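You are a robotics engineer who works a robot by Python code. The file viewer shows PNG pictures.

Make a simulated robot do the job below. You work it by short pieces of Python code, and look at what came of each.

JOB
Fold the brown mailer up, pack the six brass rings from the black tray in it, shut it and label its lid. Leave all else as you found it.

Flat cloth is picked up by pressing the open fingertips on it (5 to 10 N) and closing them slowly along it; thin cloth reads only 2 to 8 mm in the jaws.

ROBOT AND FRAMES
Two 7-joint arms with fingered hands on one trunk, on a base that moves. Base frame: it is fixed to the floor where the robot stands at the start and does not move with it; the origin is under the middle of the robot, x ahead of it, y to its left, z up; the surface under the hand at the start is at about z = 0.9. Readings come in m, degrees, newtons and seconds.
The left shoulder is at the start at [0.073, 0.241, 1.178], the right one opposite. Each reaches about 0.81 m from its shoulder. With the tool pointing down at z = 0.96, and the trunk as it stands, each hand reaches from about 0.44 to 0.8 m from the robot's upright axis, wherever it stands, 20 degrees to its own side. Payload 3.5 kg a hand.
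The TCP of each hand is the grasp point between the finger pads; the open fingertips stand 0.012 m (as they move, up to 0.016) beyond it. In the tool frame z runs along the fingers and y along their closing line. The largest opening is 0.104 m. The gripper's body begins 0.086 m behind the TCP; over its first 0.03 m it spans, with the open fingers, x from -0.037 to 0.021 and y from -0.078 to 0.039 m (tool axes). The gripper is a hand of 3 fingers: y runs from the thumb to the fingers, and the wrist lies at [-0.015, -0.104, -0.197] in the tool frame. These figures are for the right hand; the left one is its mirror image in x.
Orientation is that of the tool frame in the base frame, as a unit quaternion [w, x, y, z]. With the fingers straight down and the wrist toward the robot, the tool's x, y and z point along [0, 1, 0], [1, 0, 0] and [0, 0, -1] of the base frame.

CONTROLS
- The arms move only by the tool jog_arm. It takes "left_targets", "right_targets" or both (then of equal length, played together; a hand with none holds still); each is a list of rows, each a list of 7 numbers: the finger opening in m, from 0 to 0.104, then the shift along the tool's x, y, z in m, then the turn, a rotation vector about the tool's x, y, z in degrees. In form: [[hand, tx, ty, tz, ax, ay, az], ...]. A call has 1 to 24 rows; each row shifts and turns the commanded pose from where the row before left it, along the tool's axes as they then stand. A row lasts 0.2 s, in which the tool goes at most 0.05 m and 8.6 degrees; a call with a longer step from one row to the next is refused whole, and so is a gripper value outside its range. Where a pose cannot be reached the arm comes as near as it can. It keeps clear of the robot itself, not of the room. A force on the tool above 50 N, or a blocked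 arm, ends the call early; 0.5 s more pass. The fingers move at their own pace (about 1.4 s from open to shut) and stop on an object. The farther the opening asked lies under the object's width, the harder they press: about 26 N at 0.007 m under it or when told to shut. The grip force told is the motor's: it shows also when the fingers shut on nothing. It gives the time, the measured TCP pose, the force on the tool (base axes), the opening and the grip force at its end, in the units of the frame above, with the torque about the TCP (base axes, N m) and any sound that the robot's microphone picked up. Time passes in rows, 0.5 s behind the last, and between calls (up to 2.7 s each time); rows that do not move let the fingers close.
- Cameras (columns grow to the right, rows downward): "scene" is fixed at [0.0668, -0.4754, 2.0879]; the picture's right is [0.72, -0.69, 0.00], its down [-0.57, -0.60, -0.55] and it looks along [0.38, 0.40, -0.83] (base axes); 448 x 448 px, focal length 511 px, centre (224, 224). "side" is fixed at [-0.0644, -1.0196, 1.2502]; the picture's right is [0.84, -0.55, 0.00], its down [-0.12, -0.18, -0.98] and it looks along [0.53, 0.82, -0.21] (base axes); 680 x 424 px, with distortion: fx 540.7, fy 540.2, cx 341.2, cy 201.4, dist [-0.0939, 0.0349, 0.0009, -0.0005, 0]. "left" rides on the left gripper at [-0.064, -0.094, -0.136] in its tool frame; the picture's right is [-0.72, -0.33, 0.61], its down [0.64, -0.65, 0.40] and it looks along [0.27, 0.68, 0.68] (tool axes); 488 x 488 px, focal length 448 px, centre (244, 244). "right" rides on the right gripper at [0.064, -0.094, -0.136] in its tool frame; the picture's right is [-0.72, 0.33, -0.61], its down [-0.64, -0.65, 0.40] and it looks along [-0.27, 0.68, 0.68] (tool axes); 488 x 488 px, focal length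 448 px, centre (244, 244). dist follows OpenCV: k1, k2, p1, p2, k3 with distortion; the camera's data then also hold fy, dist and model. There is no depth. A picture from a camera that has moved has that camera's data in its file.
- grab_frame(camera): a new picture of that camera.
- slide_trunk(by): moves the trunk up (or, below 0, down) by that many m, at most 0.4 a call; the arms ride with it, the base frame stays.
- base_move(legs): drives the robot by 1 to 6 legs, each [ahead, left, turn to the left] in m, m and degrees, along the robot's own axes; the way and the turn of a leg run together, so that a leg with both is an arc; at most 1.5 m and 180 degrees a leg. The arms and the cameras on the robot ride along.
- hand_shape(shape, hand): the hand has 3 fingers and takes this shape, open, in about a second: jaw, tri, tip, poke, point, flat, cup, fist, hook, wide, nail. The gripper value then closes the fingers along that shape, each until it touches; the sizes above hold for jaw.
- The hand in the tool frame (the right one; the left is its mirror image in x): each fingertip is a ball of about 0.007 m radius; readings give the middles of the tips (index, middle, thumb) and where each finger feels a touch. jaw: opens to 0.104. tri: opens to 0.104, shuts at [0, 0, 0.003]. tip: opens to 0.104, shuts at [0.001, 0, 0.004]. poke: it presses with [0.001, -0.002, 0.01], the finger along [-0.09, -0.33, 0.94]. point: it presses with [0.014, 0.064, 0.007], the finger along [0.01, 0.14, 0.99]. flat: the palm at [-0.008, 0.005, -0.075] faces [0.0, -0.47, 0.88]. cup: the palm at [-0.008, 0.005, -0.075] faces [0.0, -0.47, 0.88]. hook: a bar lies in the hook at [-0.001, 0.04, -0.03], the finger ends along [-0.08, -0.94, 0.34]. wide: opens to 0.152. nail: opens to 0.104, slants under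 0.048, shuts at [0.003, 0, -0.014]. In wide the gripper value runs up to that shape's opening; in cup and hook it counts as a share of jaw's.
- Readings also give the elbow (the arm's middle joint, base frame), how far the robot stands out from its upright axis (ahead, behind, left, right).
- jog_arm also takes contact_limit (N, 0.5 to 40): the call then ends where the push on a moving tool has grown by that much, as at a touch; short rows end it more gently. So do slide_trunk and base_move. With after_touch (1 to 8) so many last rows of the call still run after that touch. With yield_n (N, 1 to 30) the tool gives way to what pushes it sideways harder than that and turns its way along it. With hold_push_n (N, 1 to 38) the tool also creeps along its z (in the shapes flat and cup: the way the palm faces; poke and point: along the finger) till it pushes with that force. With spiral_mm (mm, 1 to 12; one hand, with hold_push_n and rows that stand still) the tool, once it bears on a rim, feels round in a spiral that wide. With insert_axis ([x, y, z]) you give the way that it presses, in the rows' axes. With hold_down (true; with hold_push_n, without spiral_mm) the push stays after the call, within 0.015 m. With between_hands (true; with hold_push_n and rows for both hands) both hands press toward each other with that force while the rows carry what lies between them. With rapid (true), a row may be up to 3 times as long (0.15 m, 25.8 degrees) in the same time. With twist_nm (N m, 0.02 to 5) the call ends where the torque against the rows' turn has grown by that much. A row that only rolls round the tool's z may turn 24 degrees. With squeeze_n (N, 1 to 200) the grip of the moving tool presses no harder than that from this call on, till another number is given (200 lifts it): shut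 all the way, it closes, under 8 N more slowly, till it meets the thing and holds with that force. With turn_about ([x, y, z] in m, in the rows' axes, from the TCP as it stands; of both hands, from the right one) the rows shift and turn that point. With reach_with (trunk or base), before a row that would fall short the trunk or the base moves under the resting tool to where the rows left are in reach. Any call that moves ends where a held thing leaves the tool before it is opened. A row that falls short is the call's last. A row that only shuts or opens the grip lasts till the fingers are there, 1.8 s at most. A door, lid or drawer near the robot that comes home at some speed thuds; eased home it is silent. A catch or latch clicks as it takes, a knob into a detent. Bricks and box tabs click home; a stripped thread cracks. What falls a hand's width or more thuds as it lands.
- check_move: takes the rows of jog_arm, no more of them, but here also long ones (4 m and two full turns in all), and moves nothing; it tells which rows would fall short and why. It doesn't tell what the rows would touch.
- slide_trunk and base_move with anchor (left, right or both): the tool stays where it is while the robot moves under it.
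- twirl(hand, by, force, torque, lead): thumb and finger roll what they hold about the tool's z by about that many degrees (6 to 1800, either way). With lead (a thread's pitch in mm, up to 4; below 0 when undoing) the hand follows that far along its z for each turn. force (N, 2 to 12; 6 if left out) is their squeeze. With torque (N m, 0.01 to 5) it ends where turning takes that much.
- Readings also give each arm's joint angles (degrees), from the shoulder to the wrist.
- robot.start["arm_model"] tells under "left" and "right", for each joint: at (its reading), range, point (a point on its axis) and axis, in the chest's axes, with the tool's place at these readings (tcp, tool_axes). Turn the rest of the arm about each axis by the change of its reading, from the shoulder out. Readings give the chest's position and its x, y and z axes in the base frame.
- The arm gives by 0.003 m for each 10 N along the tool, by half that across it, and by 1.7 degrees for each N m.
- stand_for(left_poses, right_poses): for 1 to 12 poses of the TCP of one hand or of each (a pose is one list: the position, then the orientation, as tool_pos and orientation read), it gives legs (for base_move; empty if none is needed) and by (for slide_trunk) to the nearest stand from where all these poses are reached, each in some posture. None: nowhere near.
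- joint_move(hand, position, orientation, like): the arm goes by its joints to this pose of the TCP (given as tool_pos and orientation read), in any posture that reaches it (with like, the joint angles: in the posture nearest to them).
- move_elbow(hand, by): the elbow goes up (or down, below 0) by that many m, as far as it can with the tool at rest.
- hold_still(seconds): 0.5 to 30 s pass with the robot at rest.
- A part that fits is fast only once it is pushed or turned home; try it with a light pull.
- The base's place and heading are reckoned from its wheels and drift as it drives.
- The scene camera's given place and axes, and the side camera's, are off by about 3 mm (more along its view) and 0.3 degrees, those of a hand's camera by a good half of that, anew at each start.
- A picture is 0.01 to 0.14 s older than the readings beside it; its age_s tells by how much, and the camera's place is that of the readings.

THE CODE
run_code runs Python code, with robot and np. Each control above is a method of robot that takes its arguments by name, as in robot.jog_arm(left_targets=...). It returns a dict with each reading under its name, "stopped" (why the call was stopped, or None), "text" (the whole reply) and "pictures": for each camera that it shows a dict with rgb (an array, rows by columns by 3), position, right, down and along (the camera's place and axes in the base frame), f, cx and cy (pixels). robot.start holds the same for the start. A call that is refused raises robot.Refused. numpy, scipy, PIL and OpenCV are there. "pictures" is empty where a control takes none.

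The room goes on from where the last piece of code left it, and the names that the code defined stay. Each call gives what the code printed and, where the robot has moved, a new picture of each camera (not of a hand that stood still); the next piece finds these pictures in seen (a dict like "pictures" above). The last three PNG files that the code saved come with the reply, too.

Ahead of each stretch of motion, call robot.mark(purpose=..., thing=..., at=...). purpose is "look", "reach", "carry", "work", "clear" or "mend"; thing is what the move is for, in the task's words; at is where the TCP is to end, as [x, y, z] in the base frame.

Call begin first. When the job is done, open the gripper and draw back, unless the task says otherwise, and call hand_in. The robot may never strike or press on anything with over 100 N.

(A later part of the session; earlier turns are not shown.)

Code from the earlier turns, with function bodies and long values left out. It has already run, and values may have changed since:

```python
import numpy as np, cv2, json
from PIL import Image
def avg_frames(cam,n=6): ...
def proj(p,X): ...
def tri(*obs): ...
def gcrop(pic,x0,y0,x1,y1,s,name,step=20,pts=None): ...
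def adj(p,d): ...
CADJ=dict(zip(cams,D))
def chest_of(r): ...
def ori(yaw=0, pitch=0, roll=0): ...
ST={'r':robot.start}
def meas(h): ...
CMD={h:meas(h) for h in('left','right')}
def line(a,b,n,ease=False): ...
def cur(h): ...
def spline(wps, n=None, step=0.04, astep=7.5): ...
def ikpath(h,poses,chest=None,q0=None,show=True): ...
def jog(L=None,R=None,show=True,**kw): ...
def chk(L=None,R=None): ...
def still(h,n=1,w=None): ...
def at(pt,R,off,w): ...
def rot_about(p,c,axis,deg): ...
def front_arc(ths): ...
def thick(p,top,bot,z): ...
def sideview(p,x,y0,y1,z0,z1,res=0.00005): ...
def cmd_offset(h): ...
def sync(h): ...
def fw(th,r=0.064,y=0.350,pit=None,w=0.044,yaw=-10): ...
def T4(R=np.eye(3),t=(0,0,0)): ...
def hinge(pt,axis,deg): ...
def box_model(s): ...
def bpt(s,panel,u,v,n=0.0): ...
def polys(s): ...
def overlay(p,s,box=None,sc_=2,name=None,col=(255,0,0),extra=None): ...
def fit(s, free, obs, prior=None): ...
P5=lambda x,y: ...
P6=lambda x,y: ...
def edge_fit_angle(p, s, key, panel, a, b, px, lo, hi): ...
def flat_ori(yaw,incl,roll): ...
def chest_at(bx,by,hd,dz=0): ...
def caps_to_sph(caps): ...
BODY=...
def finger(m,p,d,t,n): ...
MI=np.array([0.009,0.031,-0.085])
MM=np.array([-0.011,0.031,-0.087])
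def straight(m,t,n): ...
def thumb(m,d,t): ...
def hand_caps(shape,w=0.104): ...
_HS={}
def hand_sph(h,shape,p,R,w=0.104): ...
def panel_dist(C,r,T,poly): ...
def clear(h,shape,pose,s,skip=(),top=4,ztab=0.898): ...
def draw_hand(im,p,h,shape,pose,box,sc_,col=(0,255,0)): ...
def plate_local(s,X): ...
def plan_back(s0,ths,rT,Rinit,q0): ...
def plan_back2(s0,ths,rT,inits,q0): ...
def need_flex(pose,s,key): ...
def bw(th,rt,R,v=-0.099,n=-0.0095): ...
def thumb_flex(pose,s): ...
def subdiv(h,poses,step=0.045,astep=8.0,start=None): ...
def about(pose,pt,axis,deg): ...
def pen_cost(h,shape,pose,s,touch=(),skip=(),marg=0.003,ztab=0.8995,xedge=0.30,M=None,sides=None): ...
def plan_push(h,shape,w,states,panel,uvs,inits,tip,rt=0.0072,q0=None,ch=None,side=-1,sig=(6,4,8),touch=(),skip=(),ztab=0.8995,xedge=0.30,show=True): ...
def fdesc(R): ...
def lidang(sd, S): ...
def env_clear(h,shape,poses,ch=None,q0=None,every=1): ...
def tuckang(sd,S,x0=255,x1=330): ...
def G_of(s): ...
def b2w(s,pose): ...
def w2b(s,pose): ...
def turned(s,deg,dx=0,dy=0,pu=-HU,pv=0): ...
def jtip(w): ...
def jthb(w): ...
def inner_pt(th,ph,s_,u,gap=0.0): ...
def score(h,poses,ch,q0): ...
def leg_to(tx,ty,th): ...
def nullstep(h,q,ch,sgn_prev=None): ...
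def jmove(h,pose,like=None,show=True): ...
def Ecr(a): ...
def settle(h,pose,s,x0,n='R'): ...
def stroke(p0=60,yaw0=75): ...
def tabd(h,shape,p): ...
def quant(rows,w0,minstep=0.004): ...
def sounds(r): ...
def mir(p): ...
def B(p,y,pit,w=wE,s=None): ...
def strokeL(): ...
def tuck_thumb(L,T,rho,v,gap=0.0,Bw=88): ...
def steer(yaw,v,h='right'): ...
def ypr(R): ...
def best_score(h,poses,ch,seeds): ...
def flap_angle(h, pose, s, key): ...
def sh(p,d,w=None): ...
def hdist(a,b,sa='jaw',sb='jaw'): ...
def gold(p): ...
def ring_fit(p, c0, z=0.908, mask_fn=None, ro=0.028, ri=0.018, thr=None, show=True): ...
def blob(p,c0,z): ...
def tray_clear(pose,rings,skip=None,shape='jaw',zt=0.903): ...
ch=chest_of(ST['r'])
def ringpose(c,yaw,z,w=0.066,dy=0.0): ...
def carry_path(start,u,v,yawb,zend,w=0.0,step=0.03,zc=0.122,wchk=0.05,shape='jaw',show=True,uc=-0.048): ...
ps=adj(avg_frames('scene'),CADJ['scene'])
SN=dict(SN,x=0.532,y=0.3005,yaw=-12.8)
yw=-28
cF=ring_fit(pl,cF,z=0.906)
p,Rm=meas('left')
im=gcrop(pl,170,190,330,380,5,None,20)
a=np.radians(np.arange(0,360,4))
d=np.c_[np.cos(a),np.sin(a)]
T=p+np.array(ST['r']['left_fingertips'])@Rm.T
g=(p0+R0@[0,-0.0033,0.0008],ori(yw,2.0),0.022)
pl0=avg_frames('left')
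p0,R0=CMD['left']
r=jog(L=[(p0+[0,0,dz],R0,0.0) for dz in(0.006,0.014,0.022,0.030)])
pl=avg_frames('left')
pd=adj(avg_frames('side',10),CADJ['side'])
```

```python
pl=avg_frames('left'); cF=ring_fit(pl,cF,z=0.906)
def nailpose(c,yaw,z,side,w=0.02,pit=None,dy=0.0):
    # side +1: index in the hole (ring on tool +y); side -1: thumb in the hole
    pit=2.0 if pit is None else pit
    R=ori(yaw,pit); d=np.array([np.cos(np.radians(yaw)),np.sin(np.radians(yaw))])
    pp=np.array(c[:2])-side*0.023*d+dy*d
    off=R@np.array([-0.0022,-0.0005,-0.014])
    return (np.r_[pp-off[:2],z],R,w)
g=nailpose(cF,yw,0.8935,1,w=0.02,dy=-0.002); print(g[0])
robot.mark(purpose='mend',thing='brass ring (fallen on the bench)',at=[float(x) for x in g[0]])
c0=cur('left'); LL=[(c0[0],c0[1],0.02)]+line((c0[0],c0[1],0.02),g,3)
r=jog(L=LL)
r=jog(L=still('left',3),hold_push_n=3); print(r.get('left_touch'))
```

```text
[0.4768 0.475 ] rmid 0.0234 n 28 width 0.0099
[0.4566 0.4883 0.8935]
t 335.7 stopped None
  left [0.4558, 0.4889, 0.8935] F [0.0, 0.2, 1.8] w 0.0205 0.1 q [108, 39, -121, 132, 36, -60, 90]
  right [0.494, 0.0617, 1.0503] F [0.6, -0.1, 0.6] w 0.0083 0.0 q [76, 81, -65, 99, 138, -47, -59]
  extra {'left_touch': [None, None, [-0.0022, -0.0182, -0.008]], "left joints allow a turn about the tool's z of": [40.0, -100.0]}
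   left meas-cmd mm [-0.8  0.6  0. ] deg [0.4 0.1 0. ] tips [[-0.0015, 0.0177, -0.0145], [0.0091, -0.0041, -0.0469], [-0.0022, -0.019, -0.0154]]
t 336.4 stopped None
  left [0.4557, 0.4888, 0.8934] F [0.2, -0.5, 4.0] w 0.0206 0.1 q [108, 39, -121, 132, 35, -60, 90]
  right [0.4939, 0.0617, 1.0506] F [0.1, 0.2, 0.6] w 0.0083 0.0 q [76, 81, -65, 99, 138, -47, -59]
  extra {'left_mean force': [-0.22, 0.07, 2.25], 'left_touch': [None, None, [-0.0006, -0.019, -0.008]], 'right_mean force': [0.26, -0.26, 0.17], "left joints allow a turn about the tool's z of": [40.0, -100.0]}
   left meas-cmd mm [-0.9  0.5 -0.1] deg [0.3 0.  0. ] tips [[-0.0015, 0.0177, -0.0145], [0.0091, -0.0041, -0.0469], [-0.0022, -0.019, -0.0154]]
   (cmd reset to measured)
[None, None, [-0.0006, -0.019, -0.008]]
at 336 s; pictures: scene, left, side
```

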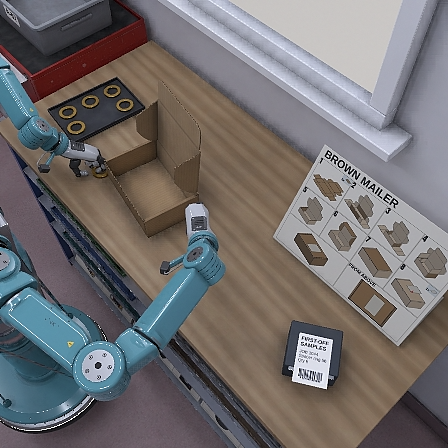

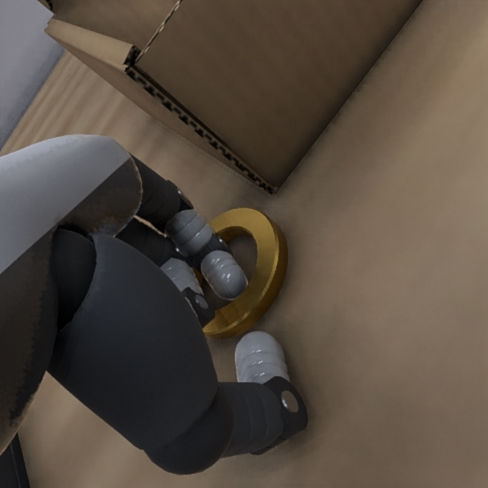

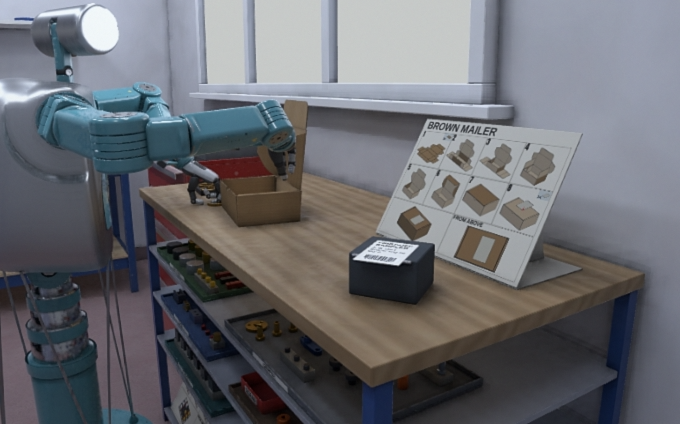

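```python
r=jog(L=still('left',7,w=0.0),hold_push_n=3,squeeze_n=10); print(r.get('left_touch'))
pl0=avg_frames('left'); gcrop(pl0,150,190,350,440,4,'a.png',40)
pd=adj(avg_frames('side',10),CADJ['side']); gcrop(pd,180,160,240,220,16,'b.png',10);
```

```text
t 338.4 stopped None
  left [0.455, 0.4886, 0.8928] F [-0.3, 1.6, 3.3] w 0.0128 6.9 q [108, 39, -121, 132, 35, -60, 90]
  right [0.4939, 0.0617, 1.0505] F [0.7, 0.3, -1.0] w 0.0083 0.0 q [76, 81, -65, 99, 138, -47, -59]
  extra {'left_mean force': [-0.55, 0.58, 2.74], 'left_touch': [[-0.0058, 0.0096, -0.0085], None, [-0.0024, -0.0082, -0.0093]], 'right_mean force': [0.07, 0.15, 0.05], "left joints allow a turn about the tool's z of": [40.0, -100.0]}
   left meas-cmd mm [-0.7 -0.2 -0.6] deg [ 0.   0.2 -0. ] tips [[-0.0036, 0.0148, -0.0146], [0.0091, -0.0041, -0.0469], [-0.0022, -0.0105, -0.0151]]
   (cmd reset to measured)
[[-0.0058, 0.0096, -0.0085], None, [-0.0024, -0.0082, -0.0093]]
at 338 s; pictures: scene, left, side, a.png, b.png
```

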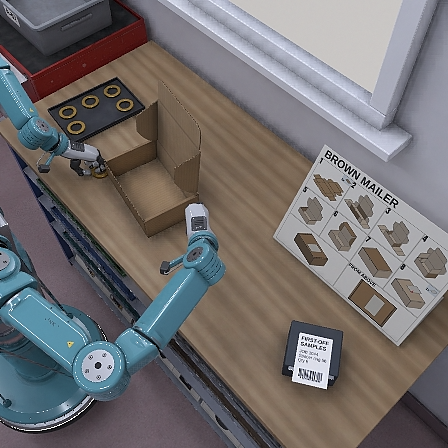

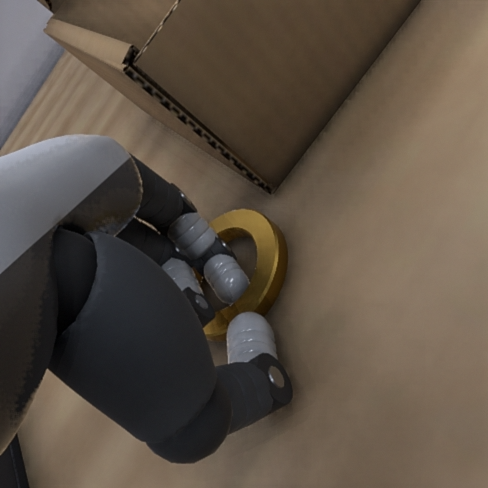

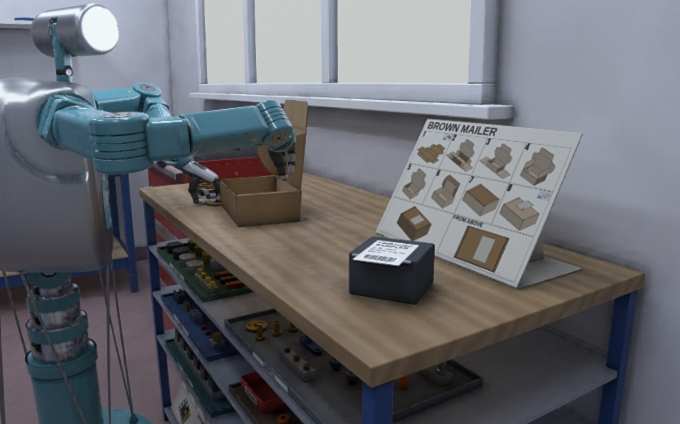

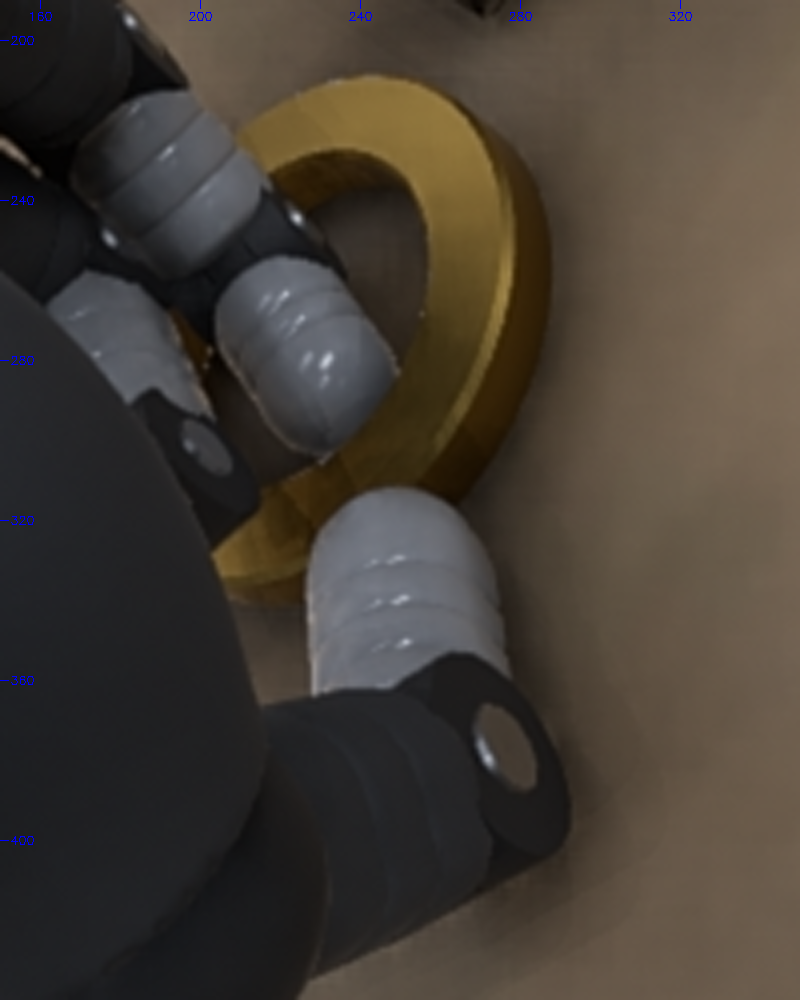

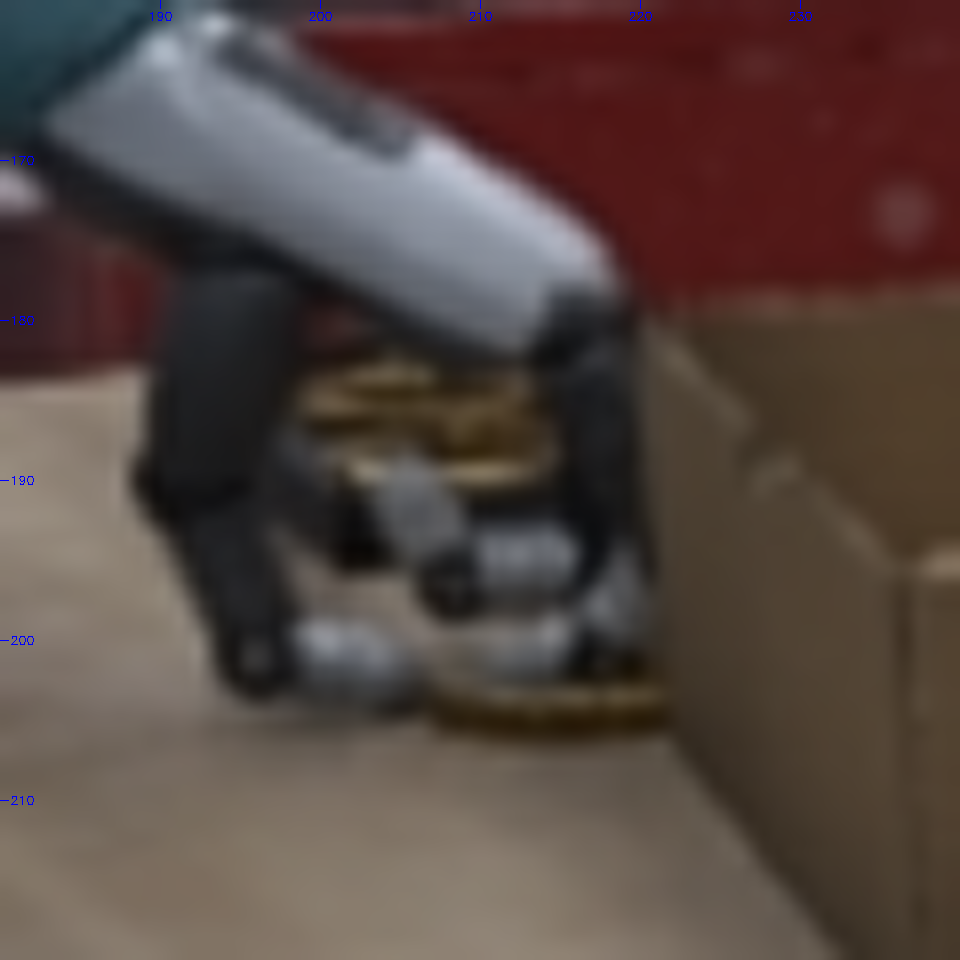

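```python
sync('left'); p0,R0=CMD['left']; print(p0-meas('left')[0])
r=jog(L=[(p0+[0,0,dz],R0,0.0) for dz in(0.004,0.011,0.019,0.027,0.035)]); print(r.get('left_touch'))
pl=avg_frames('left'); Image.fromarray(np.hstack([gcrop(pl0,150,190,350,440,3,None,40),gcrop(pl,150,190,350,440,3,None,40)])).save('a.png')
pd=adj(avg_frames('side',10),CADJ['side']); gcrop(pd,180,160,240,220,16,'b.png',10);
```

```text
[ 0.0011  0.0008 -0.0023]
t 339.9 stopped None
  left [0.4544, 0.4895, 0.9262] F [-0.1, -0.1, -1.2] w 0.0079 10.1 q [112, 40, -118, 134, 43, -61, 87]
  right [0.4941, 0.0617, 1.0504] F [-0.7, -0.2, 0.6] w 0.0083 0.0 q [76, 81, -65, 99, 138, -47, -59]
  extra {'left_touch': [[-0.0017, 0.0071, -0.0119], None, [0.0, -0.0036, -0.0099]], "left joints allow a turn about the tool's z of": [40.0, -100.0]}
   left meas-cmd mm [-1.7  0.1  0.7] deg [ 0.1 -0.1  0. ] tips [[-0.0041, 0.0117, -0.0144], [0.0084, -0.0025, -0.0586], [-0.0021, -0.0092, -0.016]]
[[-0.0017, 0.0071, -0.0119], None, [0.0, -0.0036, -0.0099]]
at 340 s; pictures: scene, left, side, a.png, b.png
```

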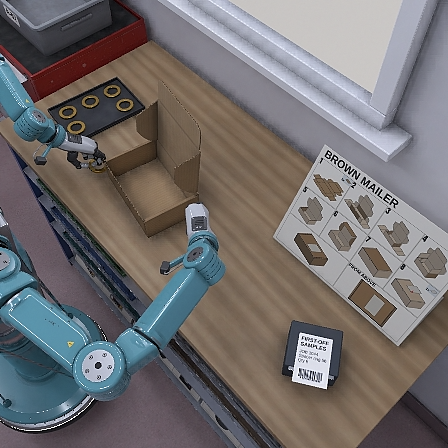

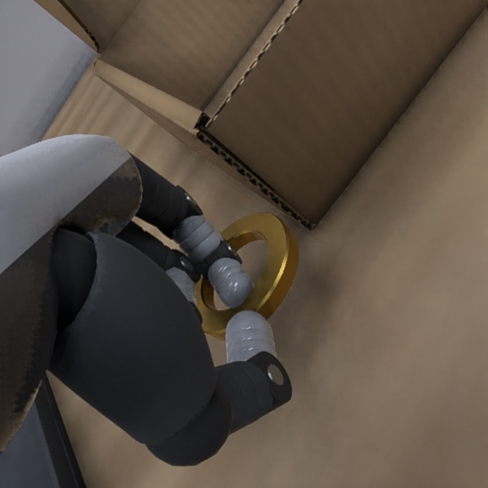

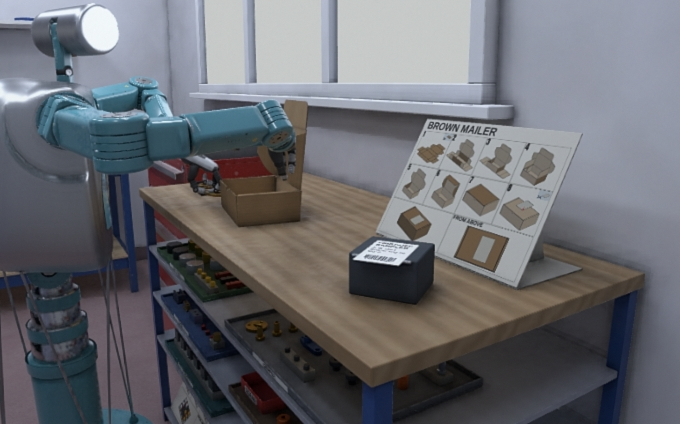

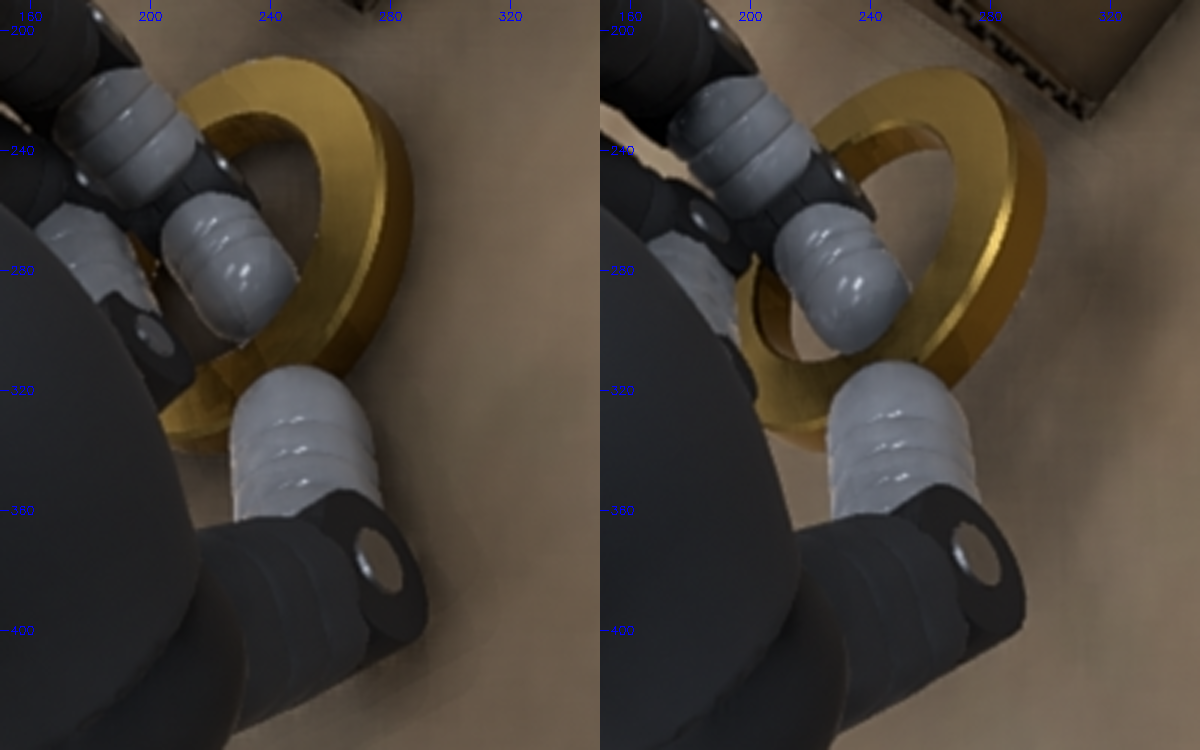

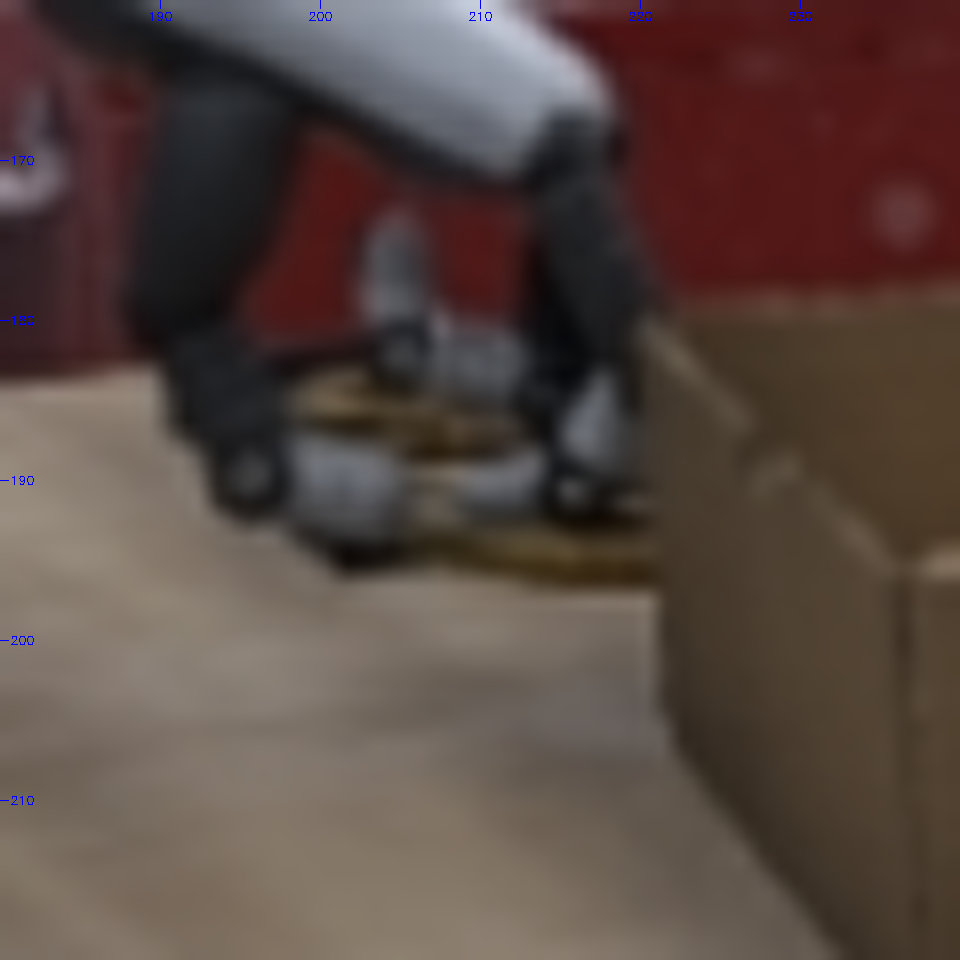

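```python
_hc_old=hand_caps if '_hc_old' not in globals() else _hc_old
def hand_caps(shape,w=0.104):
    if shape=='nail' and w<0.05:
        d=(w-0.008)/2
        return BODY+finger(MI,(0.003,0.040+0.7*d,-0.040),(0.003,0.027+d,-0.019),(0.003,0.0115+d,-0.0143),'i')+finger(MM,(-0.01,0.028,-0.036),(-0.01,0.005,-0.032),(-0.0097,-0.004,-0.0465),'m')+thumb((0.002,-0.046-0.6*d,-0.042),(0.002,-0.035-d,-0.018),(0.002,-0.0105-d,-0.0150))
    return _hc_old(shape,w)
for k in [k for k in _HS if k[0]=='nail']: del _HS[k]
p,Rm=meas('left'); C,r_,n=hand_sph('left','nail',p,Rm,0.008)
im=gcrop(pd,180,160,240,220,16,None,10)
for c_,rr in zip(C,r_):
    u,v=(proj(pd,c_)-[180,160])*16; cv2.circle(im,(int(u),int(v)),int(rr*540/((c_-pd['position'])@pd['along'])*16),(255,0,0),1)
Image.fromarray(im).save('a.png')
def ring_sph(pose,droop=0.004):
    a=np.radians(np.arange(0,360,15)); Q=np.c_[-0.002+0.023*np.sin(a),0.025-0.023*np.cos(a),-0.011+droop*(1-np.cos(a))]
    return pose[0]+Q@pose[1].T
def ring_clear(pose,s=None):
    C=ring_sph(pose); r_=np.full(len(C),0.006); out=[]
    for k,(T,poly) in box_model(s or SN).items():
        if k.startswith('slot') or k=='floor': continue
        d,z,ins=panel_dist(C,r_,T,poly); out.append((round(d.min()*1e3),k))
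    return min(out)
def placepose(u,v,yawb,z,w=0.0,pit=2.0):
    R=ori(yawb,pit); o=R@np.array([-0.002,0.025,-0.011]); return B((u-o[0],v-o[1],z),yawb,pit,w)
def nail_carry(start,u,v,yawb,zend,step=0.028,zc=0.108,uc=-0.052,show=True):
    b0=w2b(SN,start)[0]; y0=ypr(start[1])[0]-SN['yaw']; wp=[start]
    e=w2b(SN,placepose(u,v,yawb,zend))[0]
    if b0[1]>0.25:
        wp.append(B((uc-0.013+0.3*(b0[0]-uc+0.013),0.215,zc-0.022),0.3*y0+0.7*yawb,2,0))
    else: wp.append(B((b0[0]+0.004,b0[1]-0.003,zc-0.022),y0,2,0))
    wp+=[B((uc-0.006,0.125,zc),yawb,2,0)]
    wp+=[B((-0.022,min(e[1]+0.03,0.058),zc-0.008),yawb,2,0),B((e[0]-0.002,e[1]+0.002,0.06),yawb,2,0),B((e[0],e[1],zend+0.025),yawb,2,0)]
    P=spline(wp,step=step,astep=6.5)+line(wp[-1],B(e,yawb,2,0),3)
    cl=[clear('left','nail',(p[0],p[1],0.008),SN,top=1,skip=('floor',),ztab=0.8)[0] for p in P]; rc=[ring_clear(p) for p in P]
    if show: print(len(P),'hand',min(cl),[c[0] for c in cl],'\n ring',min(rc),[c[0] for c in rc])
    return P
P=nail_carry(cur('left'),0.028,-0.037,-12,-0.004)
print(clear('left','nail',(P[-1][0],P[-1][1],0.02),SN,top=4,skip=('floor',),ztab=0.8))
c=chk(L=P)
```

```text
16 hand (21, 'F', 'th1') [25, 32, 36, 35, 34, 32, 36, 35, 35, 36, 33, 23, 22, 22, 22, 21] 
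 ring (7, 'oL') [7, 8, 16, 24, 27, 29, 41, 54, 59, 52, 34, 26, 23, 22, 22, 21]
[(18, 'F', 'th1'), (27, 'B', 'i1'), (41, 'L', 'i1'), (58, 'iR', 'cam')]
every row is in reach
at 340 s; pictures: scene, side, a.png
```

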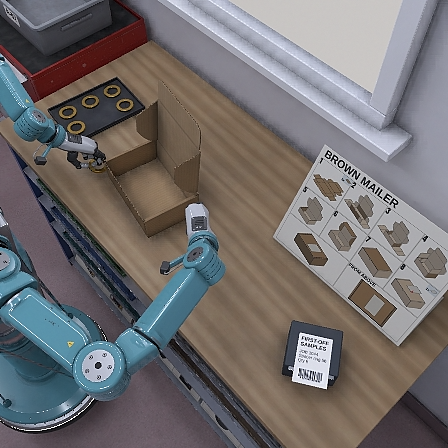

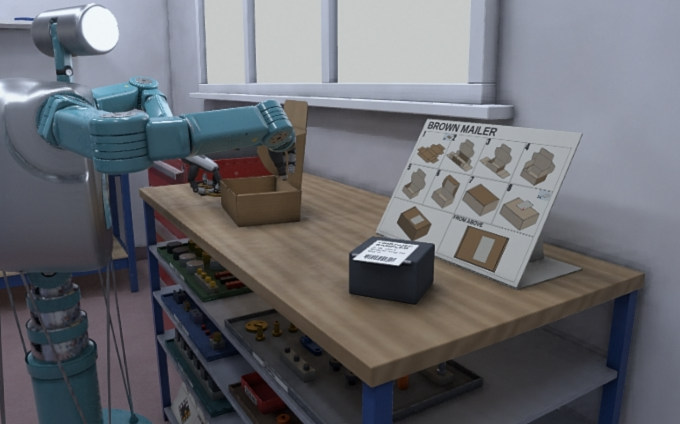

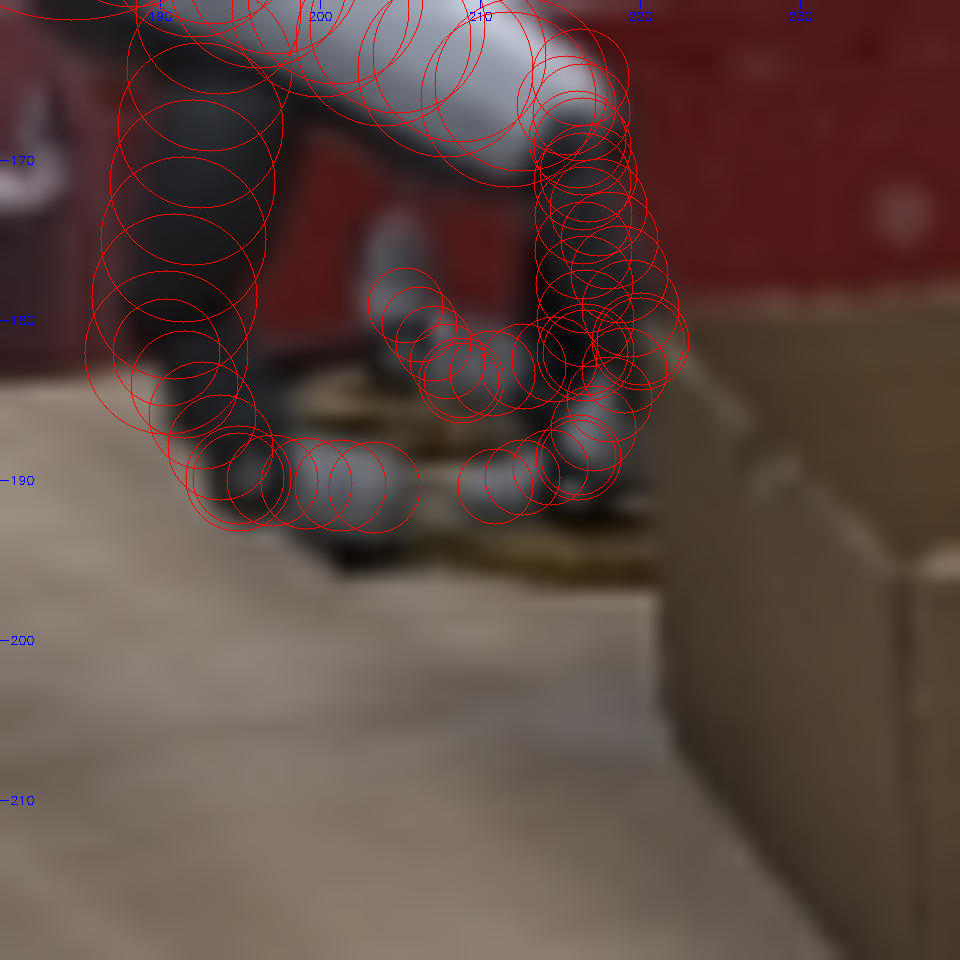

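```python
robot.mark(purpose='carry',thing='brass ring',at=[float(x) for x in P[-1][0]])
r=jog(L=P); print(sounds(r))
pl=avg_frames('left'); overlay(pl,SN,None,2,'a.png');
```

```text
t 343.4 stopped None
  left [0.5274, 0.27, 0.8983] F [-0.2, 0.3, 1.3] w 0.0073 9.8 q [100, -2, -108, 84, 52, -60, 83]
  right [0.4941, 0.0617, 1.0504] F [0.6, 0.1, 0.4] w 0.0083 0.0 q [75, 81, -64, 99, 138, -47, -59]
  extra {'left_touch': [[-0.0031, 0.0052, -0.011], None, [-0.0016, -0.0045, -0.0126]], "left joints allow a turn about the tool's z of": [40.0, -60.0]}
   left meas-cmd mm [-2.2 -0.4  0.3] deg [-0.6 -0.2 -0.2] tips [[-0.004, 0.0104, -0.0144], [0.0084, -0.0025, -0.0586], [-0.0027, -0.009, -0.0147]]
{}
at 343 s; pictures: scene, left, side, a.png
```

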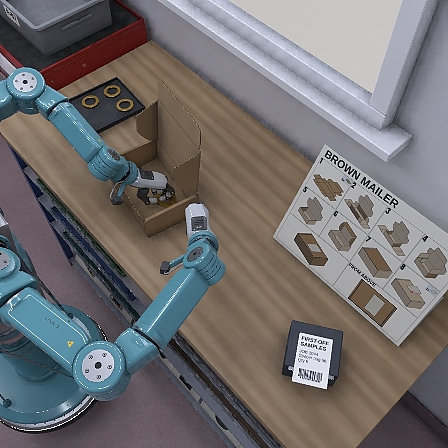

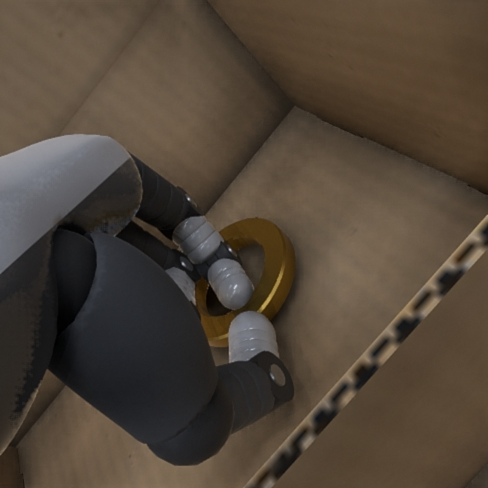

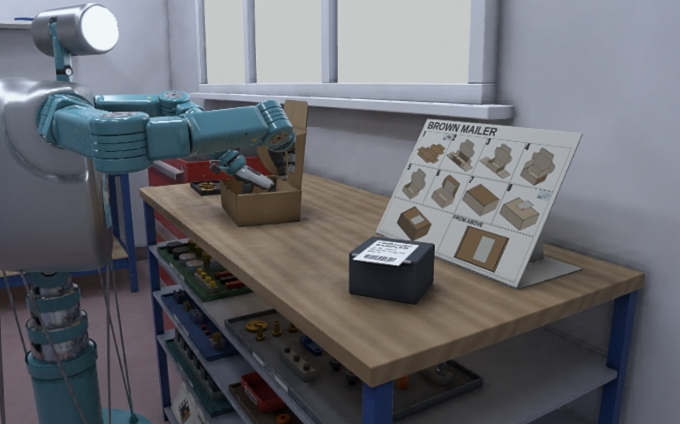

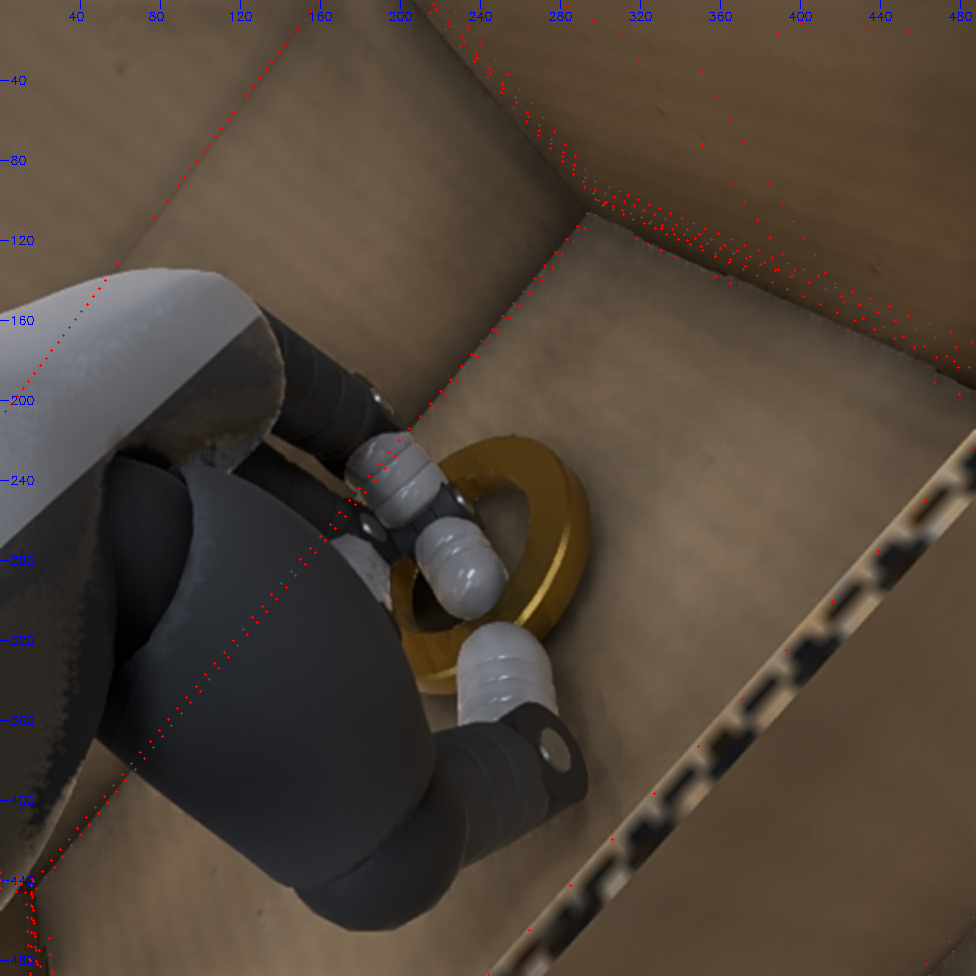

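```python
RINGS=np.array([(0.5452,0.7410),(0.5254,0.6658),(0.6258,0.730),(0.6159,0.6486),(0.7065,0.7195),(0.6966,0.6383)])
def pick_eval(k,yaw,rings,q0):
    g=nailpose(RINGS[k],yaw,0.898,1,w=0.02,dy=-0.001)
    t=tray_clear(g,rings,k,shape='nail',zt=0.9055); s_,Q=score('left',[(g[0]+[0,0,0.06],g[1],g[2]),g],ch,q0)
    return t,s_,Q
ch=chest_of(ST['r'])
present={5:[0,1,2,4,5],2:[0,1,2,4],4:[0,1,4],1:[0,1],0:[0]}
for k in(5,2,4,1,0):
    rings=[RINGS[i] if i in present[k] else None for i in range(6)]; out=[]
    for yaw in range(-170,111,10):
        q0=np.array([100,60,-100,105,80,-45,np.clip(60+1.3*yaw,-150,160)],float)
        t,s_,Q=pick_eval(k,yaw,rings,q0)
        if min(x[0] for x in t)>=2: out.append('%d:%s(%d)'%(yaw,'/'.join(str(x[0]) for x in t),s_))
    print(k,' '.join(out))
```

```text
5 -60:28/12(44) -50:28/13(52) -40:27/16(57) -30:26/23(59) -20:25/32(58) -10:24/39(54) 0:24/39(48) 10:16/39(42) 20:6/39(36)
2 30:30/12(30) 40:30/17(24) 50:28/22(20) 60:27/30(17) 70:26/36(14) 80:26/39(12) 90:26/39(10) 100:26/38(8) 110:27/36(5)
4 -30:10/61(58) -20:21/55(60) -10:25/52(58) 0:25/53(54) 10:25/57(48) 20:26/65(42) 30:27/75(36) 40:28/85(30) 50:28/94(26) 60:27/105(22) 70:26/113(19) 80:26/116(17) 90:26/116(-8) 100:15/115(-28) 110:5/116(-47)
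1 -170:16/35(-7) -160:17/28(1) -150:18/19(4) -140:19/8(8)
0 -170:16(-51) -160:5(-48) 60:9(11) 70:20(10) 80:25(9) 90:25(8) 100:25(8) 110:26(8)
at 343 s; pictures: none, as the robot has not moved
```

```python
q0=np.array(ST['r']['left_joint angles'],float)
for k,yaw,pit in((1,-138,2),(0,58,2),(2,28,2)):
    g=nailpose(RINGS[k],yaw,0.898,1,w=0.02,dy=-0.001)
    path=spline([B((-0.058,0.125,0.108),-12,2,0.02),(np.r_[0.5*(g[0][:2]+[0.505,0.44]),0.99],ori(0.5*(yaw-25),2),0.02),(g[0]+[0,0,0.04],g[1],0.02),g],step=0.04,astep=8)
    print(k,len(path)); o=ikpath('left',path,q0=[125,27,-112,112,73,-56,70],show=False)
    for (q,e,m,pts),p in list(zip(o,path))[::3]+[(o[-1],path[-1])]: print('  ',np.round(p[0],3),'e %.3f m %.0f'%(e,m),np.round(q).astype(int),'elb',np.round(pts[3],2),'wr',np.round(pts[5],2))
# the cart and bin
print(tri((ps,145.5,27),(pd,340,176))[0] if False else '')
gcrop(pd,130,100,300,220,6,'a.png',20); gcrop(ps,0,0,170,140,6,'b.png',20);
```

```text
1 16
   [0.506 0.452 1.009] e 0.000 m 24 [110  38 -98 120  63 -64  64] elb [0.37 0.8  1.22] wr [0.42 0.52 1.2 ]
   [0.515 0.502 1.002] e 0.000 m 29 [ 93  50 -79 115  78 -60  17] elb [0.34 0.85 1.16] wr [0.46 0.6  1.2 ]
   [0.523 0.552 0.992] e 0.000 m 41 [ 83  53 -68 103 100 -66 -27] elb [0.33 0.87 1.13] wr [0.51 0.66 1.19]
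   [0.533 0.61  0.98 ] e 0.000 m 32 [ 80  51 -62  86 112 -83 -62] elb [0.33 0.86 1.12] wr [0.57 0.72 1.17]
   [0.542 0.666 0.96 ] e 0.000 m 16 [ 87  47 -73  67 118 -99 -94] elb [0.35 0.84 1.14] wr [0.62 0.75 1.15]
   [0.544 0.68  0.898] e 0.000 m 13 [  85   40  -82   55  117 -102 -116] elb [0.37 0.81 1.13] wr [0.64 0.74 1.09]
   [0.544 0.68  0.898] e 0.000 m 13 [  85   40  -82   55  117 -102 -116] elb [0.37 0.81 1.13] wr [0.64 0.74 1.09]
0 12
   [0.506 0.462 1.009] e 0.000 m 22 [ 112   35 -100  122   59  -74   82] elb [0.38 0.79 1.23] wr [0.4  0.51 1.2 ]
   [0.514 0.543 0.997] e 0.000 m 18 [106  43 -96 126  55 -89  95] elb [0.36 0.82 1.21] wr [0.4  0.55 1.19]
   [0.523 0.629 0.981] e 0.000 m 18 [ 107   51 -100  126   55  -96  107] elb [0.34 0.86 1.2 ] wr [0.42 0.59 1.17]
   [0.53  0.715 0.953] e 0.000 m 14 [ 102   58 -101  120   53 -101  117] elb [0.32 0.88 1.18] wr [0.45 0.64 1.15]
   [0.531 0.723 0.898] e 0.000 m 14 [  93   55 -100  115   49 -101  125] elb [0.32 0.87 1.15] wr [0.46 0.64 1.09]
2 10
   [0.515 0.469 1.008] e 0.000 m 23 [111  37 -99 121  60 -72  78] elb [0.38 0.79 1.23] wr [0.41 0.52 1.2 ]
   [0.55  0.568 0.993] e 0.000 m 24 [100  49 -90 120  53 -82  78] elb [0.35 0.85 1.18] wr [0.44 0.58 1.19]
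   [0.591 0.683 0.967] e 0.000 m 32 [ 92  59 -85 112  49 -81  78] elb [0.31 0.89 1.16] wr [0.48 0.66 1.16]
   [0.604 0.721 0.898] e 0.000 m 35 [ 80  58 -82 105  39 -80  86] elb [0.31 0.88 1.12] wr [0.5  0.68 1.09]
   [0.604 0.721 0.898] e 0.000 m 35 [ 80  58 -82 105  39 -80  86] elb [0.31 0.88 1.12] wr [0.5  0.68 1.09]
at 343 s; pictures: a.png, b.png
```

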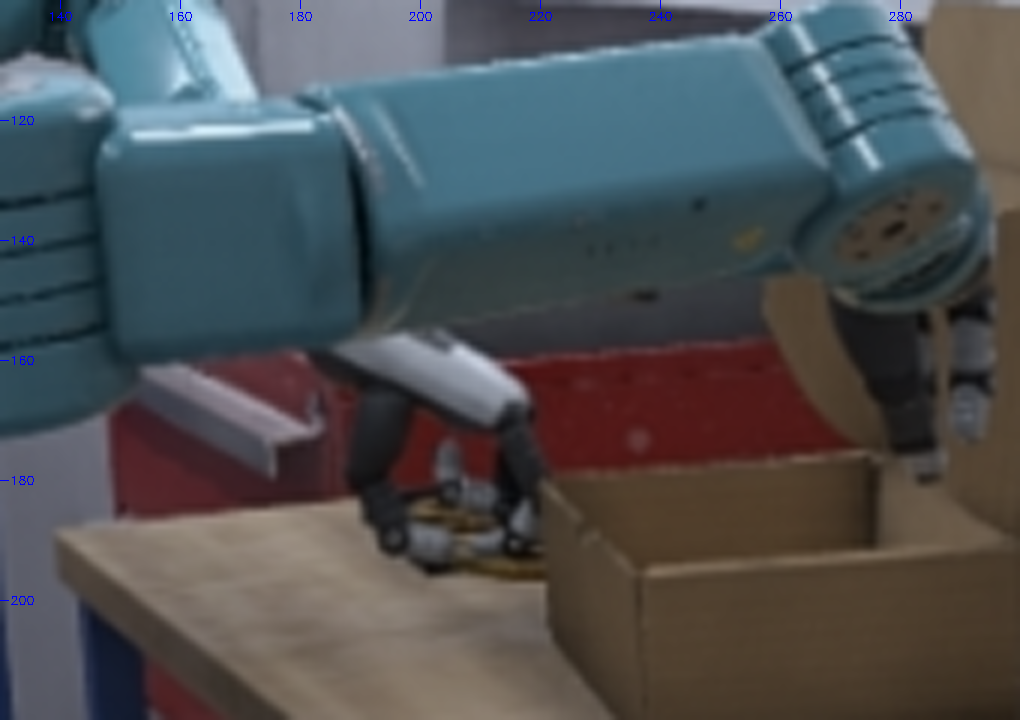

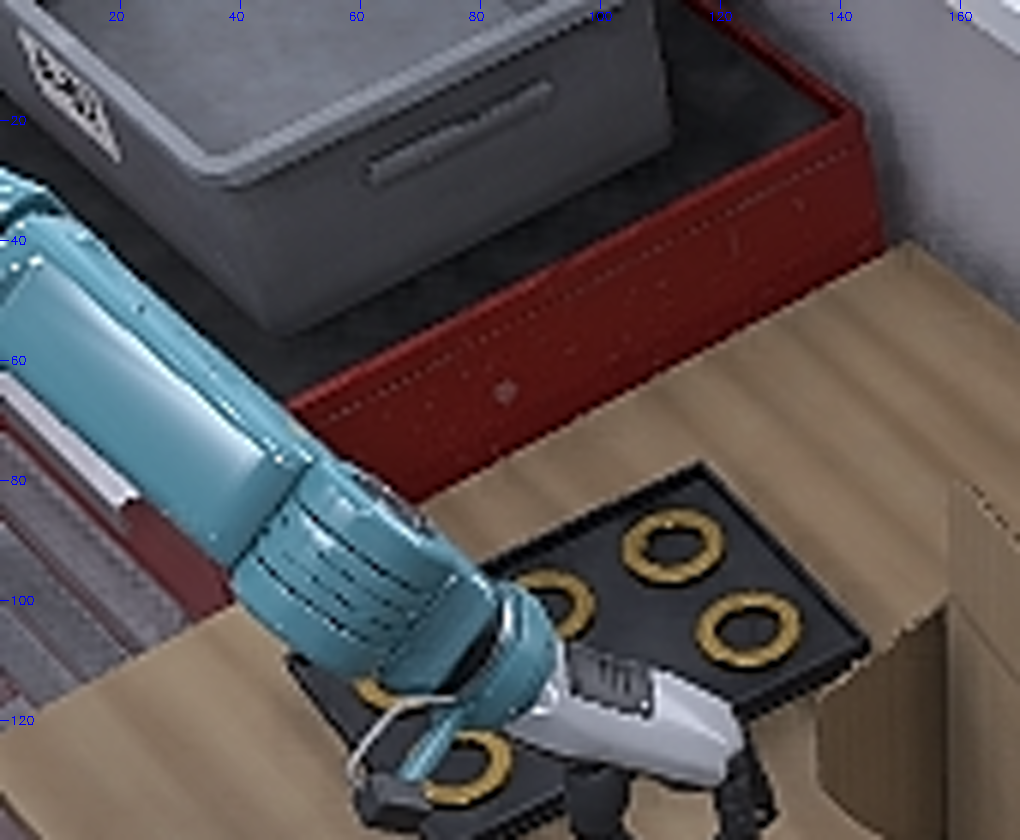

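```python
def nail_return(g,w=0.02,zh=0.024,zc=0.102,uc=-0.052,step=0.045):
    c0=cur('left'); c0=(c0[0],c0[1],w); b=w2b(SN,c0)[0]; yb=ypr(c0[1])[0]-SN['yaw']; yg=ypr(g[1])[0]-SN['yaw']
    hov=(g[0]+[0,0,zh],g[1],w); bg=w2b(SN,hov)[0]
    wp=[c0,B((b[0]-0.001,b[1]+0.001,b[2]+0.04),yb,2,w),B((-0.018,min(b[1]+0.03,0.058),zc-0.012),yb,2,w),B((uc-0.006,0.125,zc),yb+0.08*(yg-yb),2,w),
        B((uc-0.013+0.3*(bg[0]-uc+0.013),0.215,zc-0.012),yb+0.4*(yg-yb),2,w),B((bg[0]-0.05*(bg[0]-uc),bg[1]-0.015,bg[2]+0.025),yg-0.04*(yg-yb),2,w),hov]
    P=spline(wp,step=step,astep=8.0); P=subdiv('left',P,step=0.0495,astep=8.55,start=c0)
    cl=[clear('left','nail',p,SN,top=1,skip=('floor',),ztab=0.8)[0] for p in P]
    print(len(P),'hand',min(cl),[c[0] for c in cl])
    return [c0]+P
g5=nailpose(RINGS[5],-25,0.898,1,w=0.02,dy=-0.001)
P=nail_return(g5); c=chk(L=P)
robot.mark(purpose='reach',thing='brass ring',at=[float(x) for x in g5[0]])
r=jog(L=P); print(sounds(r))
pl=avg_frames('left'); ps=adj(avg_frames('scene'),CADJ['scene'])
for z in(0.909,0.911,0.913): ring_fit(pl,RINGS[5],z=z)
gcrop(ps,80,70,230,250,5,'a.png');
```

```text
13 hand (18, 'F', 'th1') [18, 24, 26, 27, 30, 30, 47, 77, 110, 146, 173, 158, 128]
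every row is in reach
t 347.5 stopped None
  left [0.6747, 0.6517, 0.9179] F [-1.0, -0.2, 0.7] w 0.0201 0.1 q [103, 49, -109, 81, 84, -37, 18]
  right [0.4941, 0.0617, 1.0505] F [1.1, 0.2, 0.6] w 0.0083 0.1 q [79, 82, -67, 99, 138, -47, -58]
  extra {"left joints allow a turn about the tool's z of": [60.0, -120.0]}
   left meas-cmd mm [-2.   1.7 -4.1] deg [-0.6 -0.  -0.1] tips [[-0.0033, 0.0171, -0.0143], [0.0092, -0.0043, -0.0476], [-0.0032, -0.0184, -0.0149]]
{}
[0.6972 0.6361] rmid 0.0233 n 50 width 0.0098
[0.6953 0.636 ] rmid 0.0230 n 50 width 0.0096
[0.6933 0.636 ] rmid 0.0227 n 48 width 0.0094
at 348 s; pictures: scene, left, side, a.png
```

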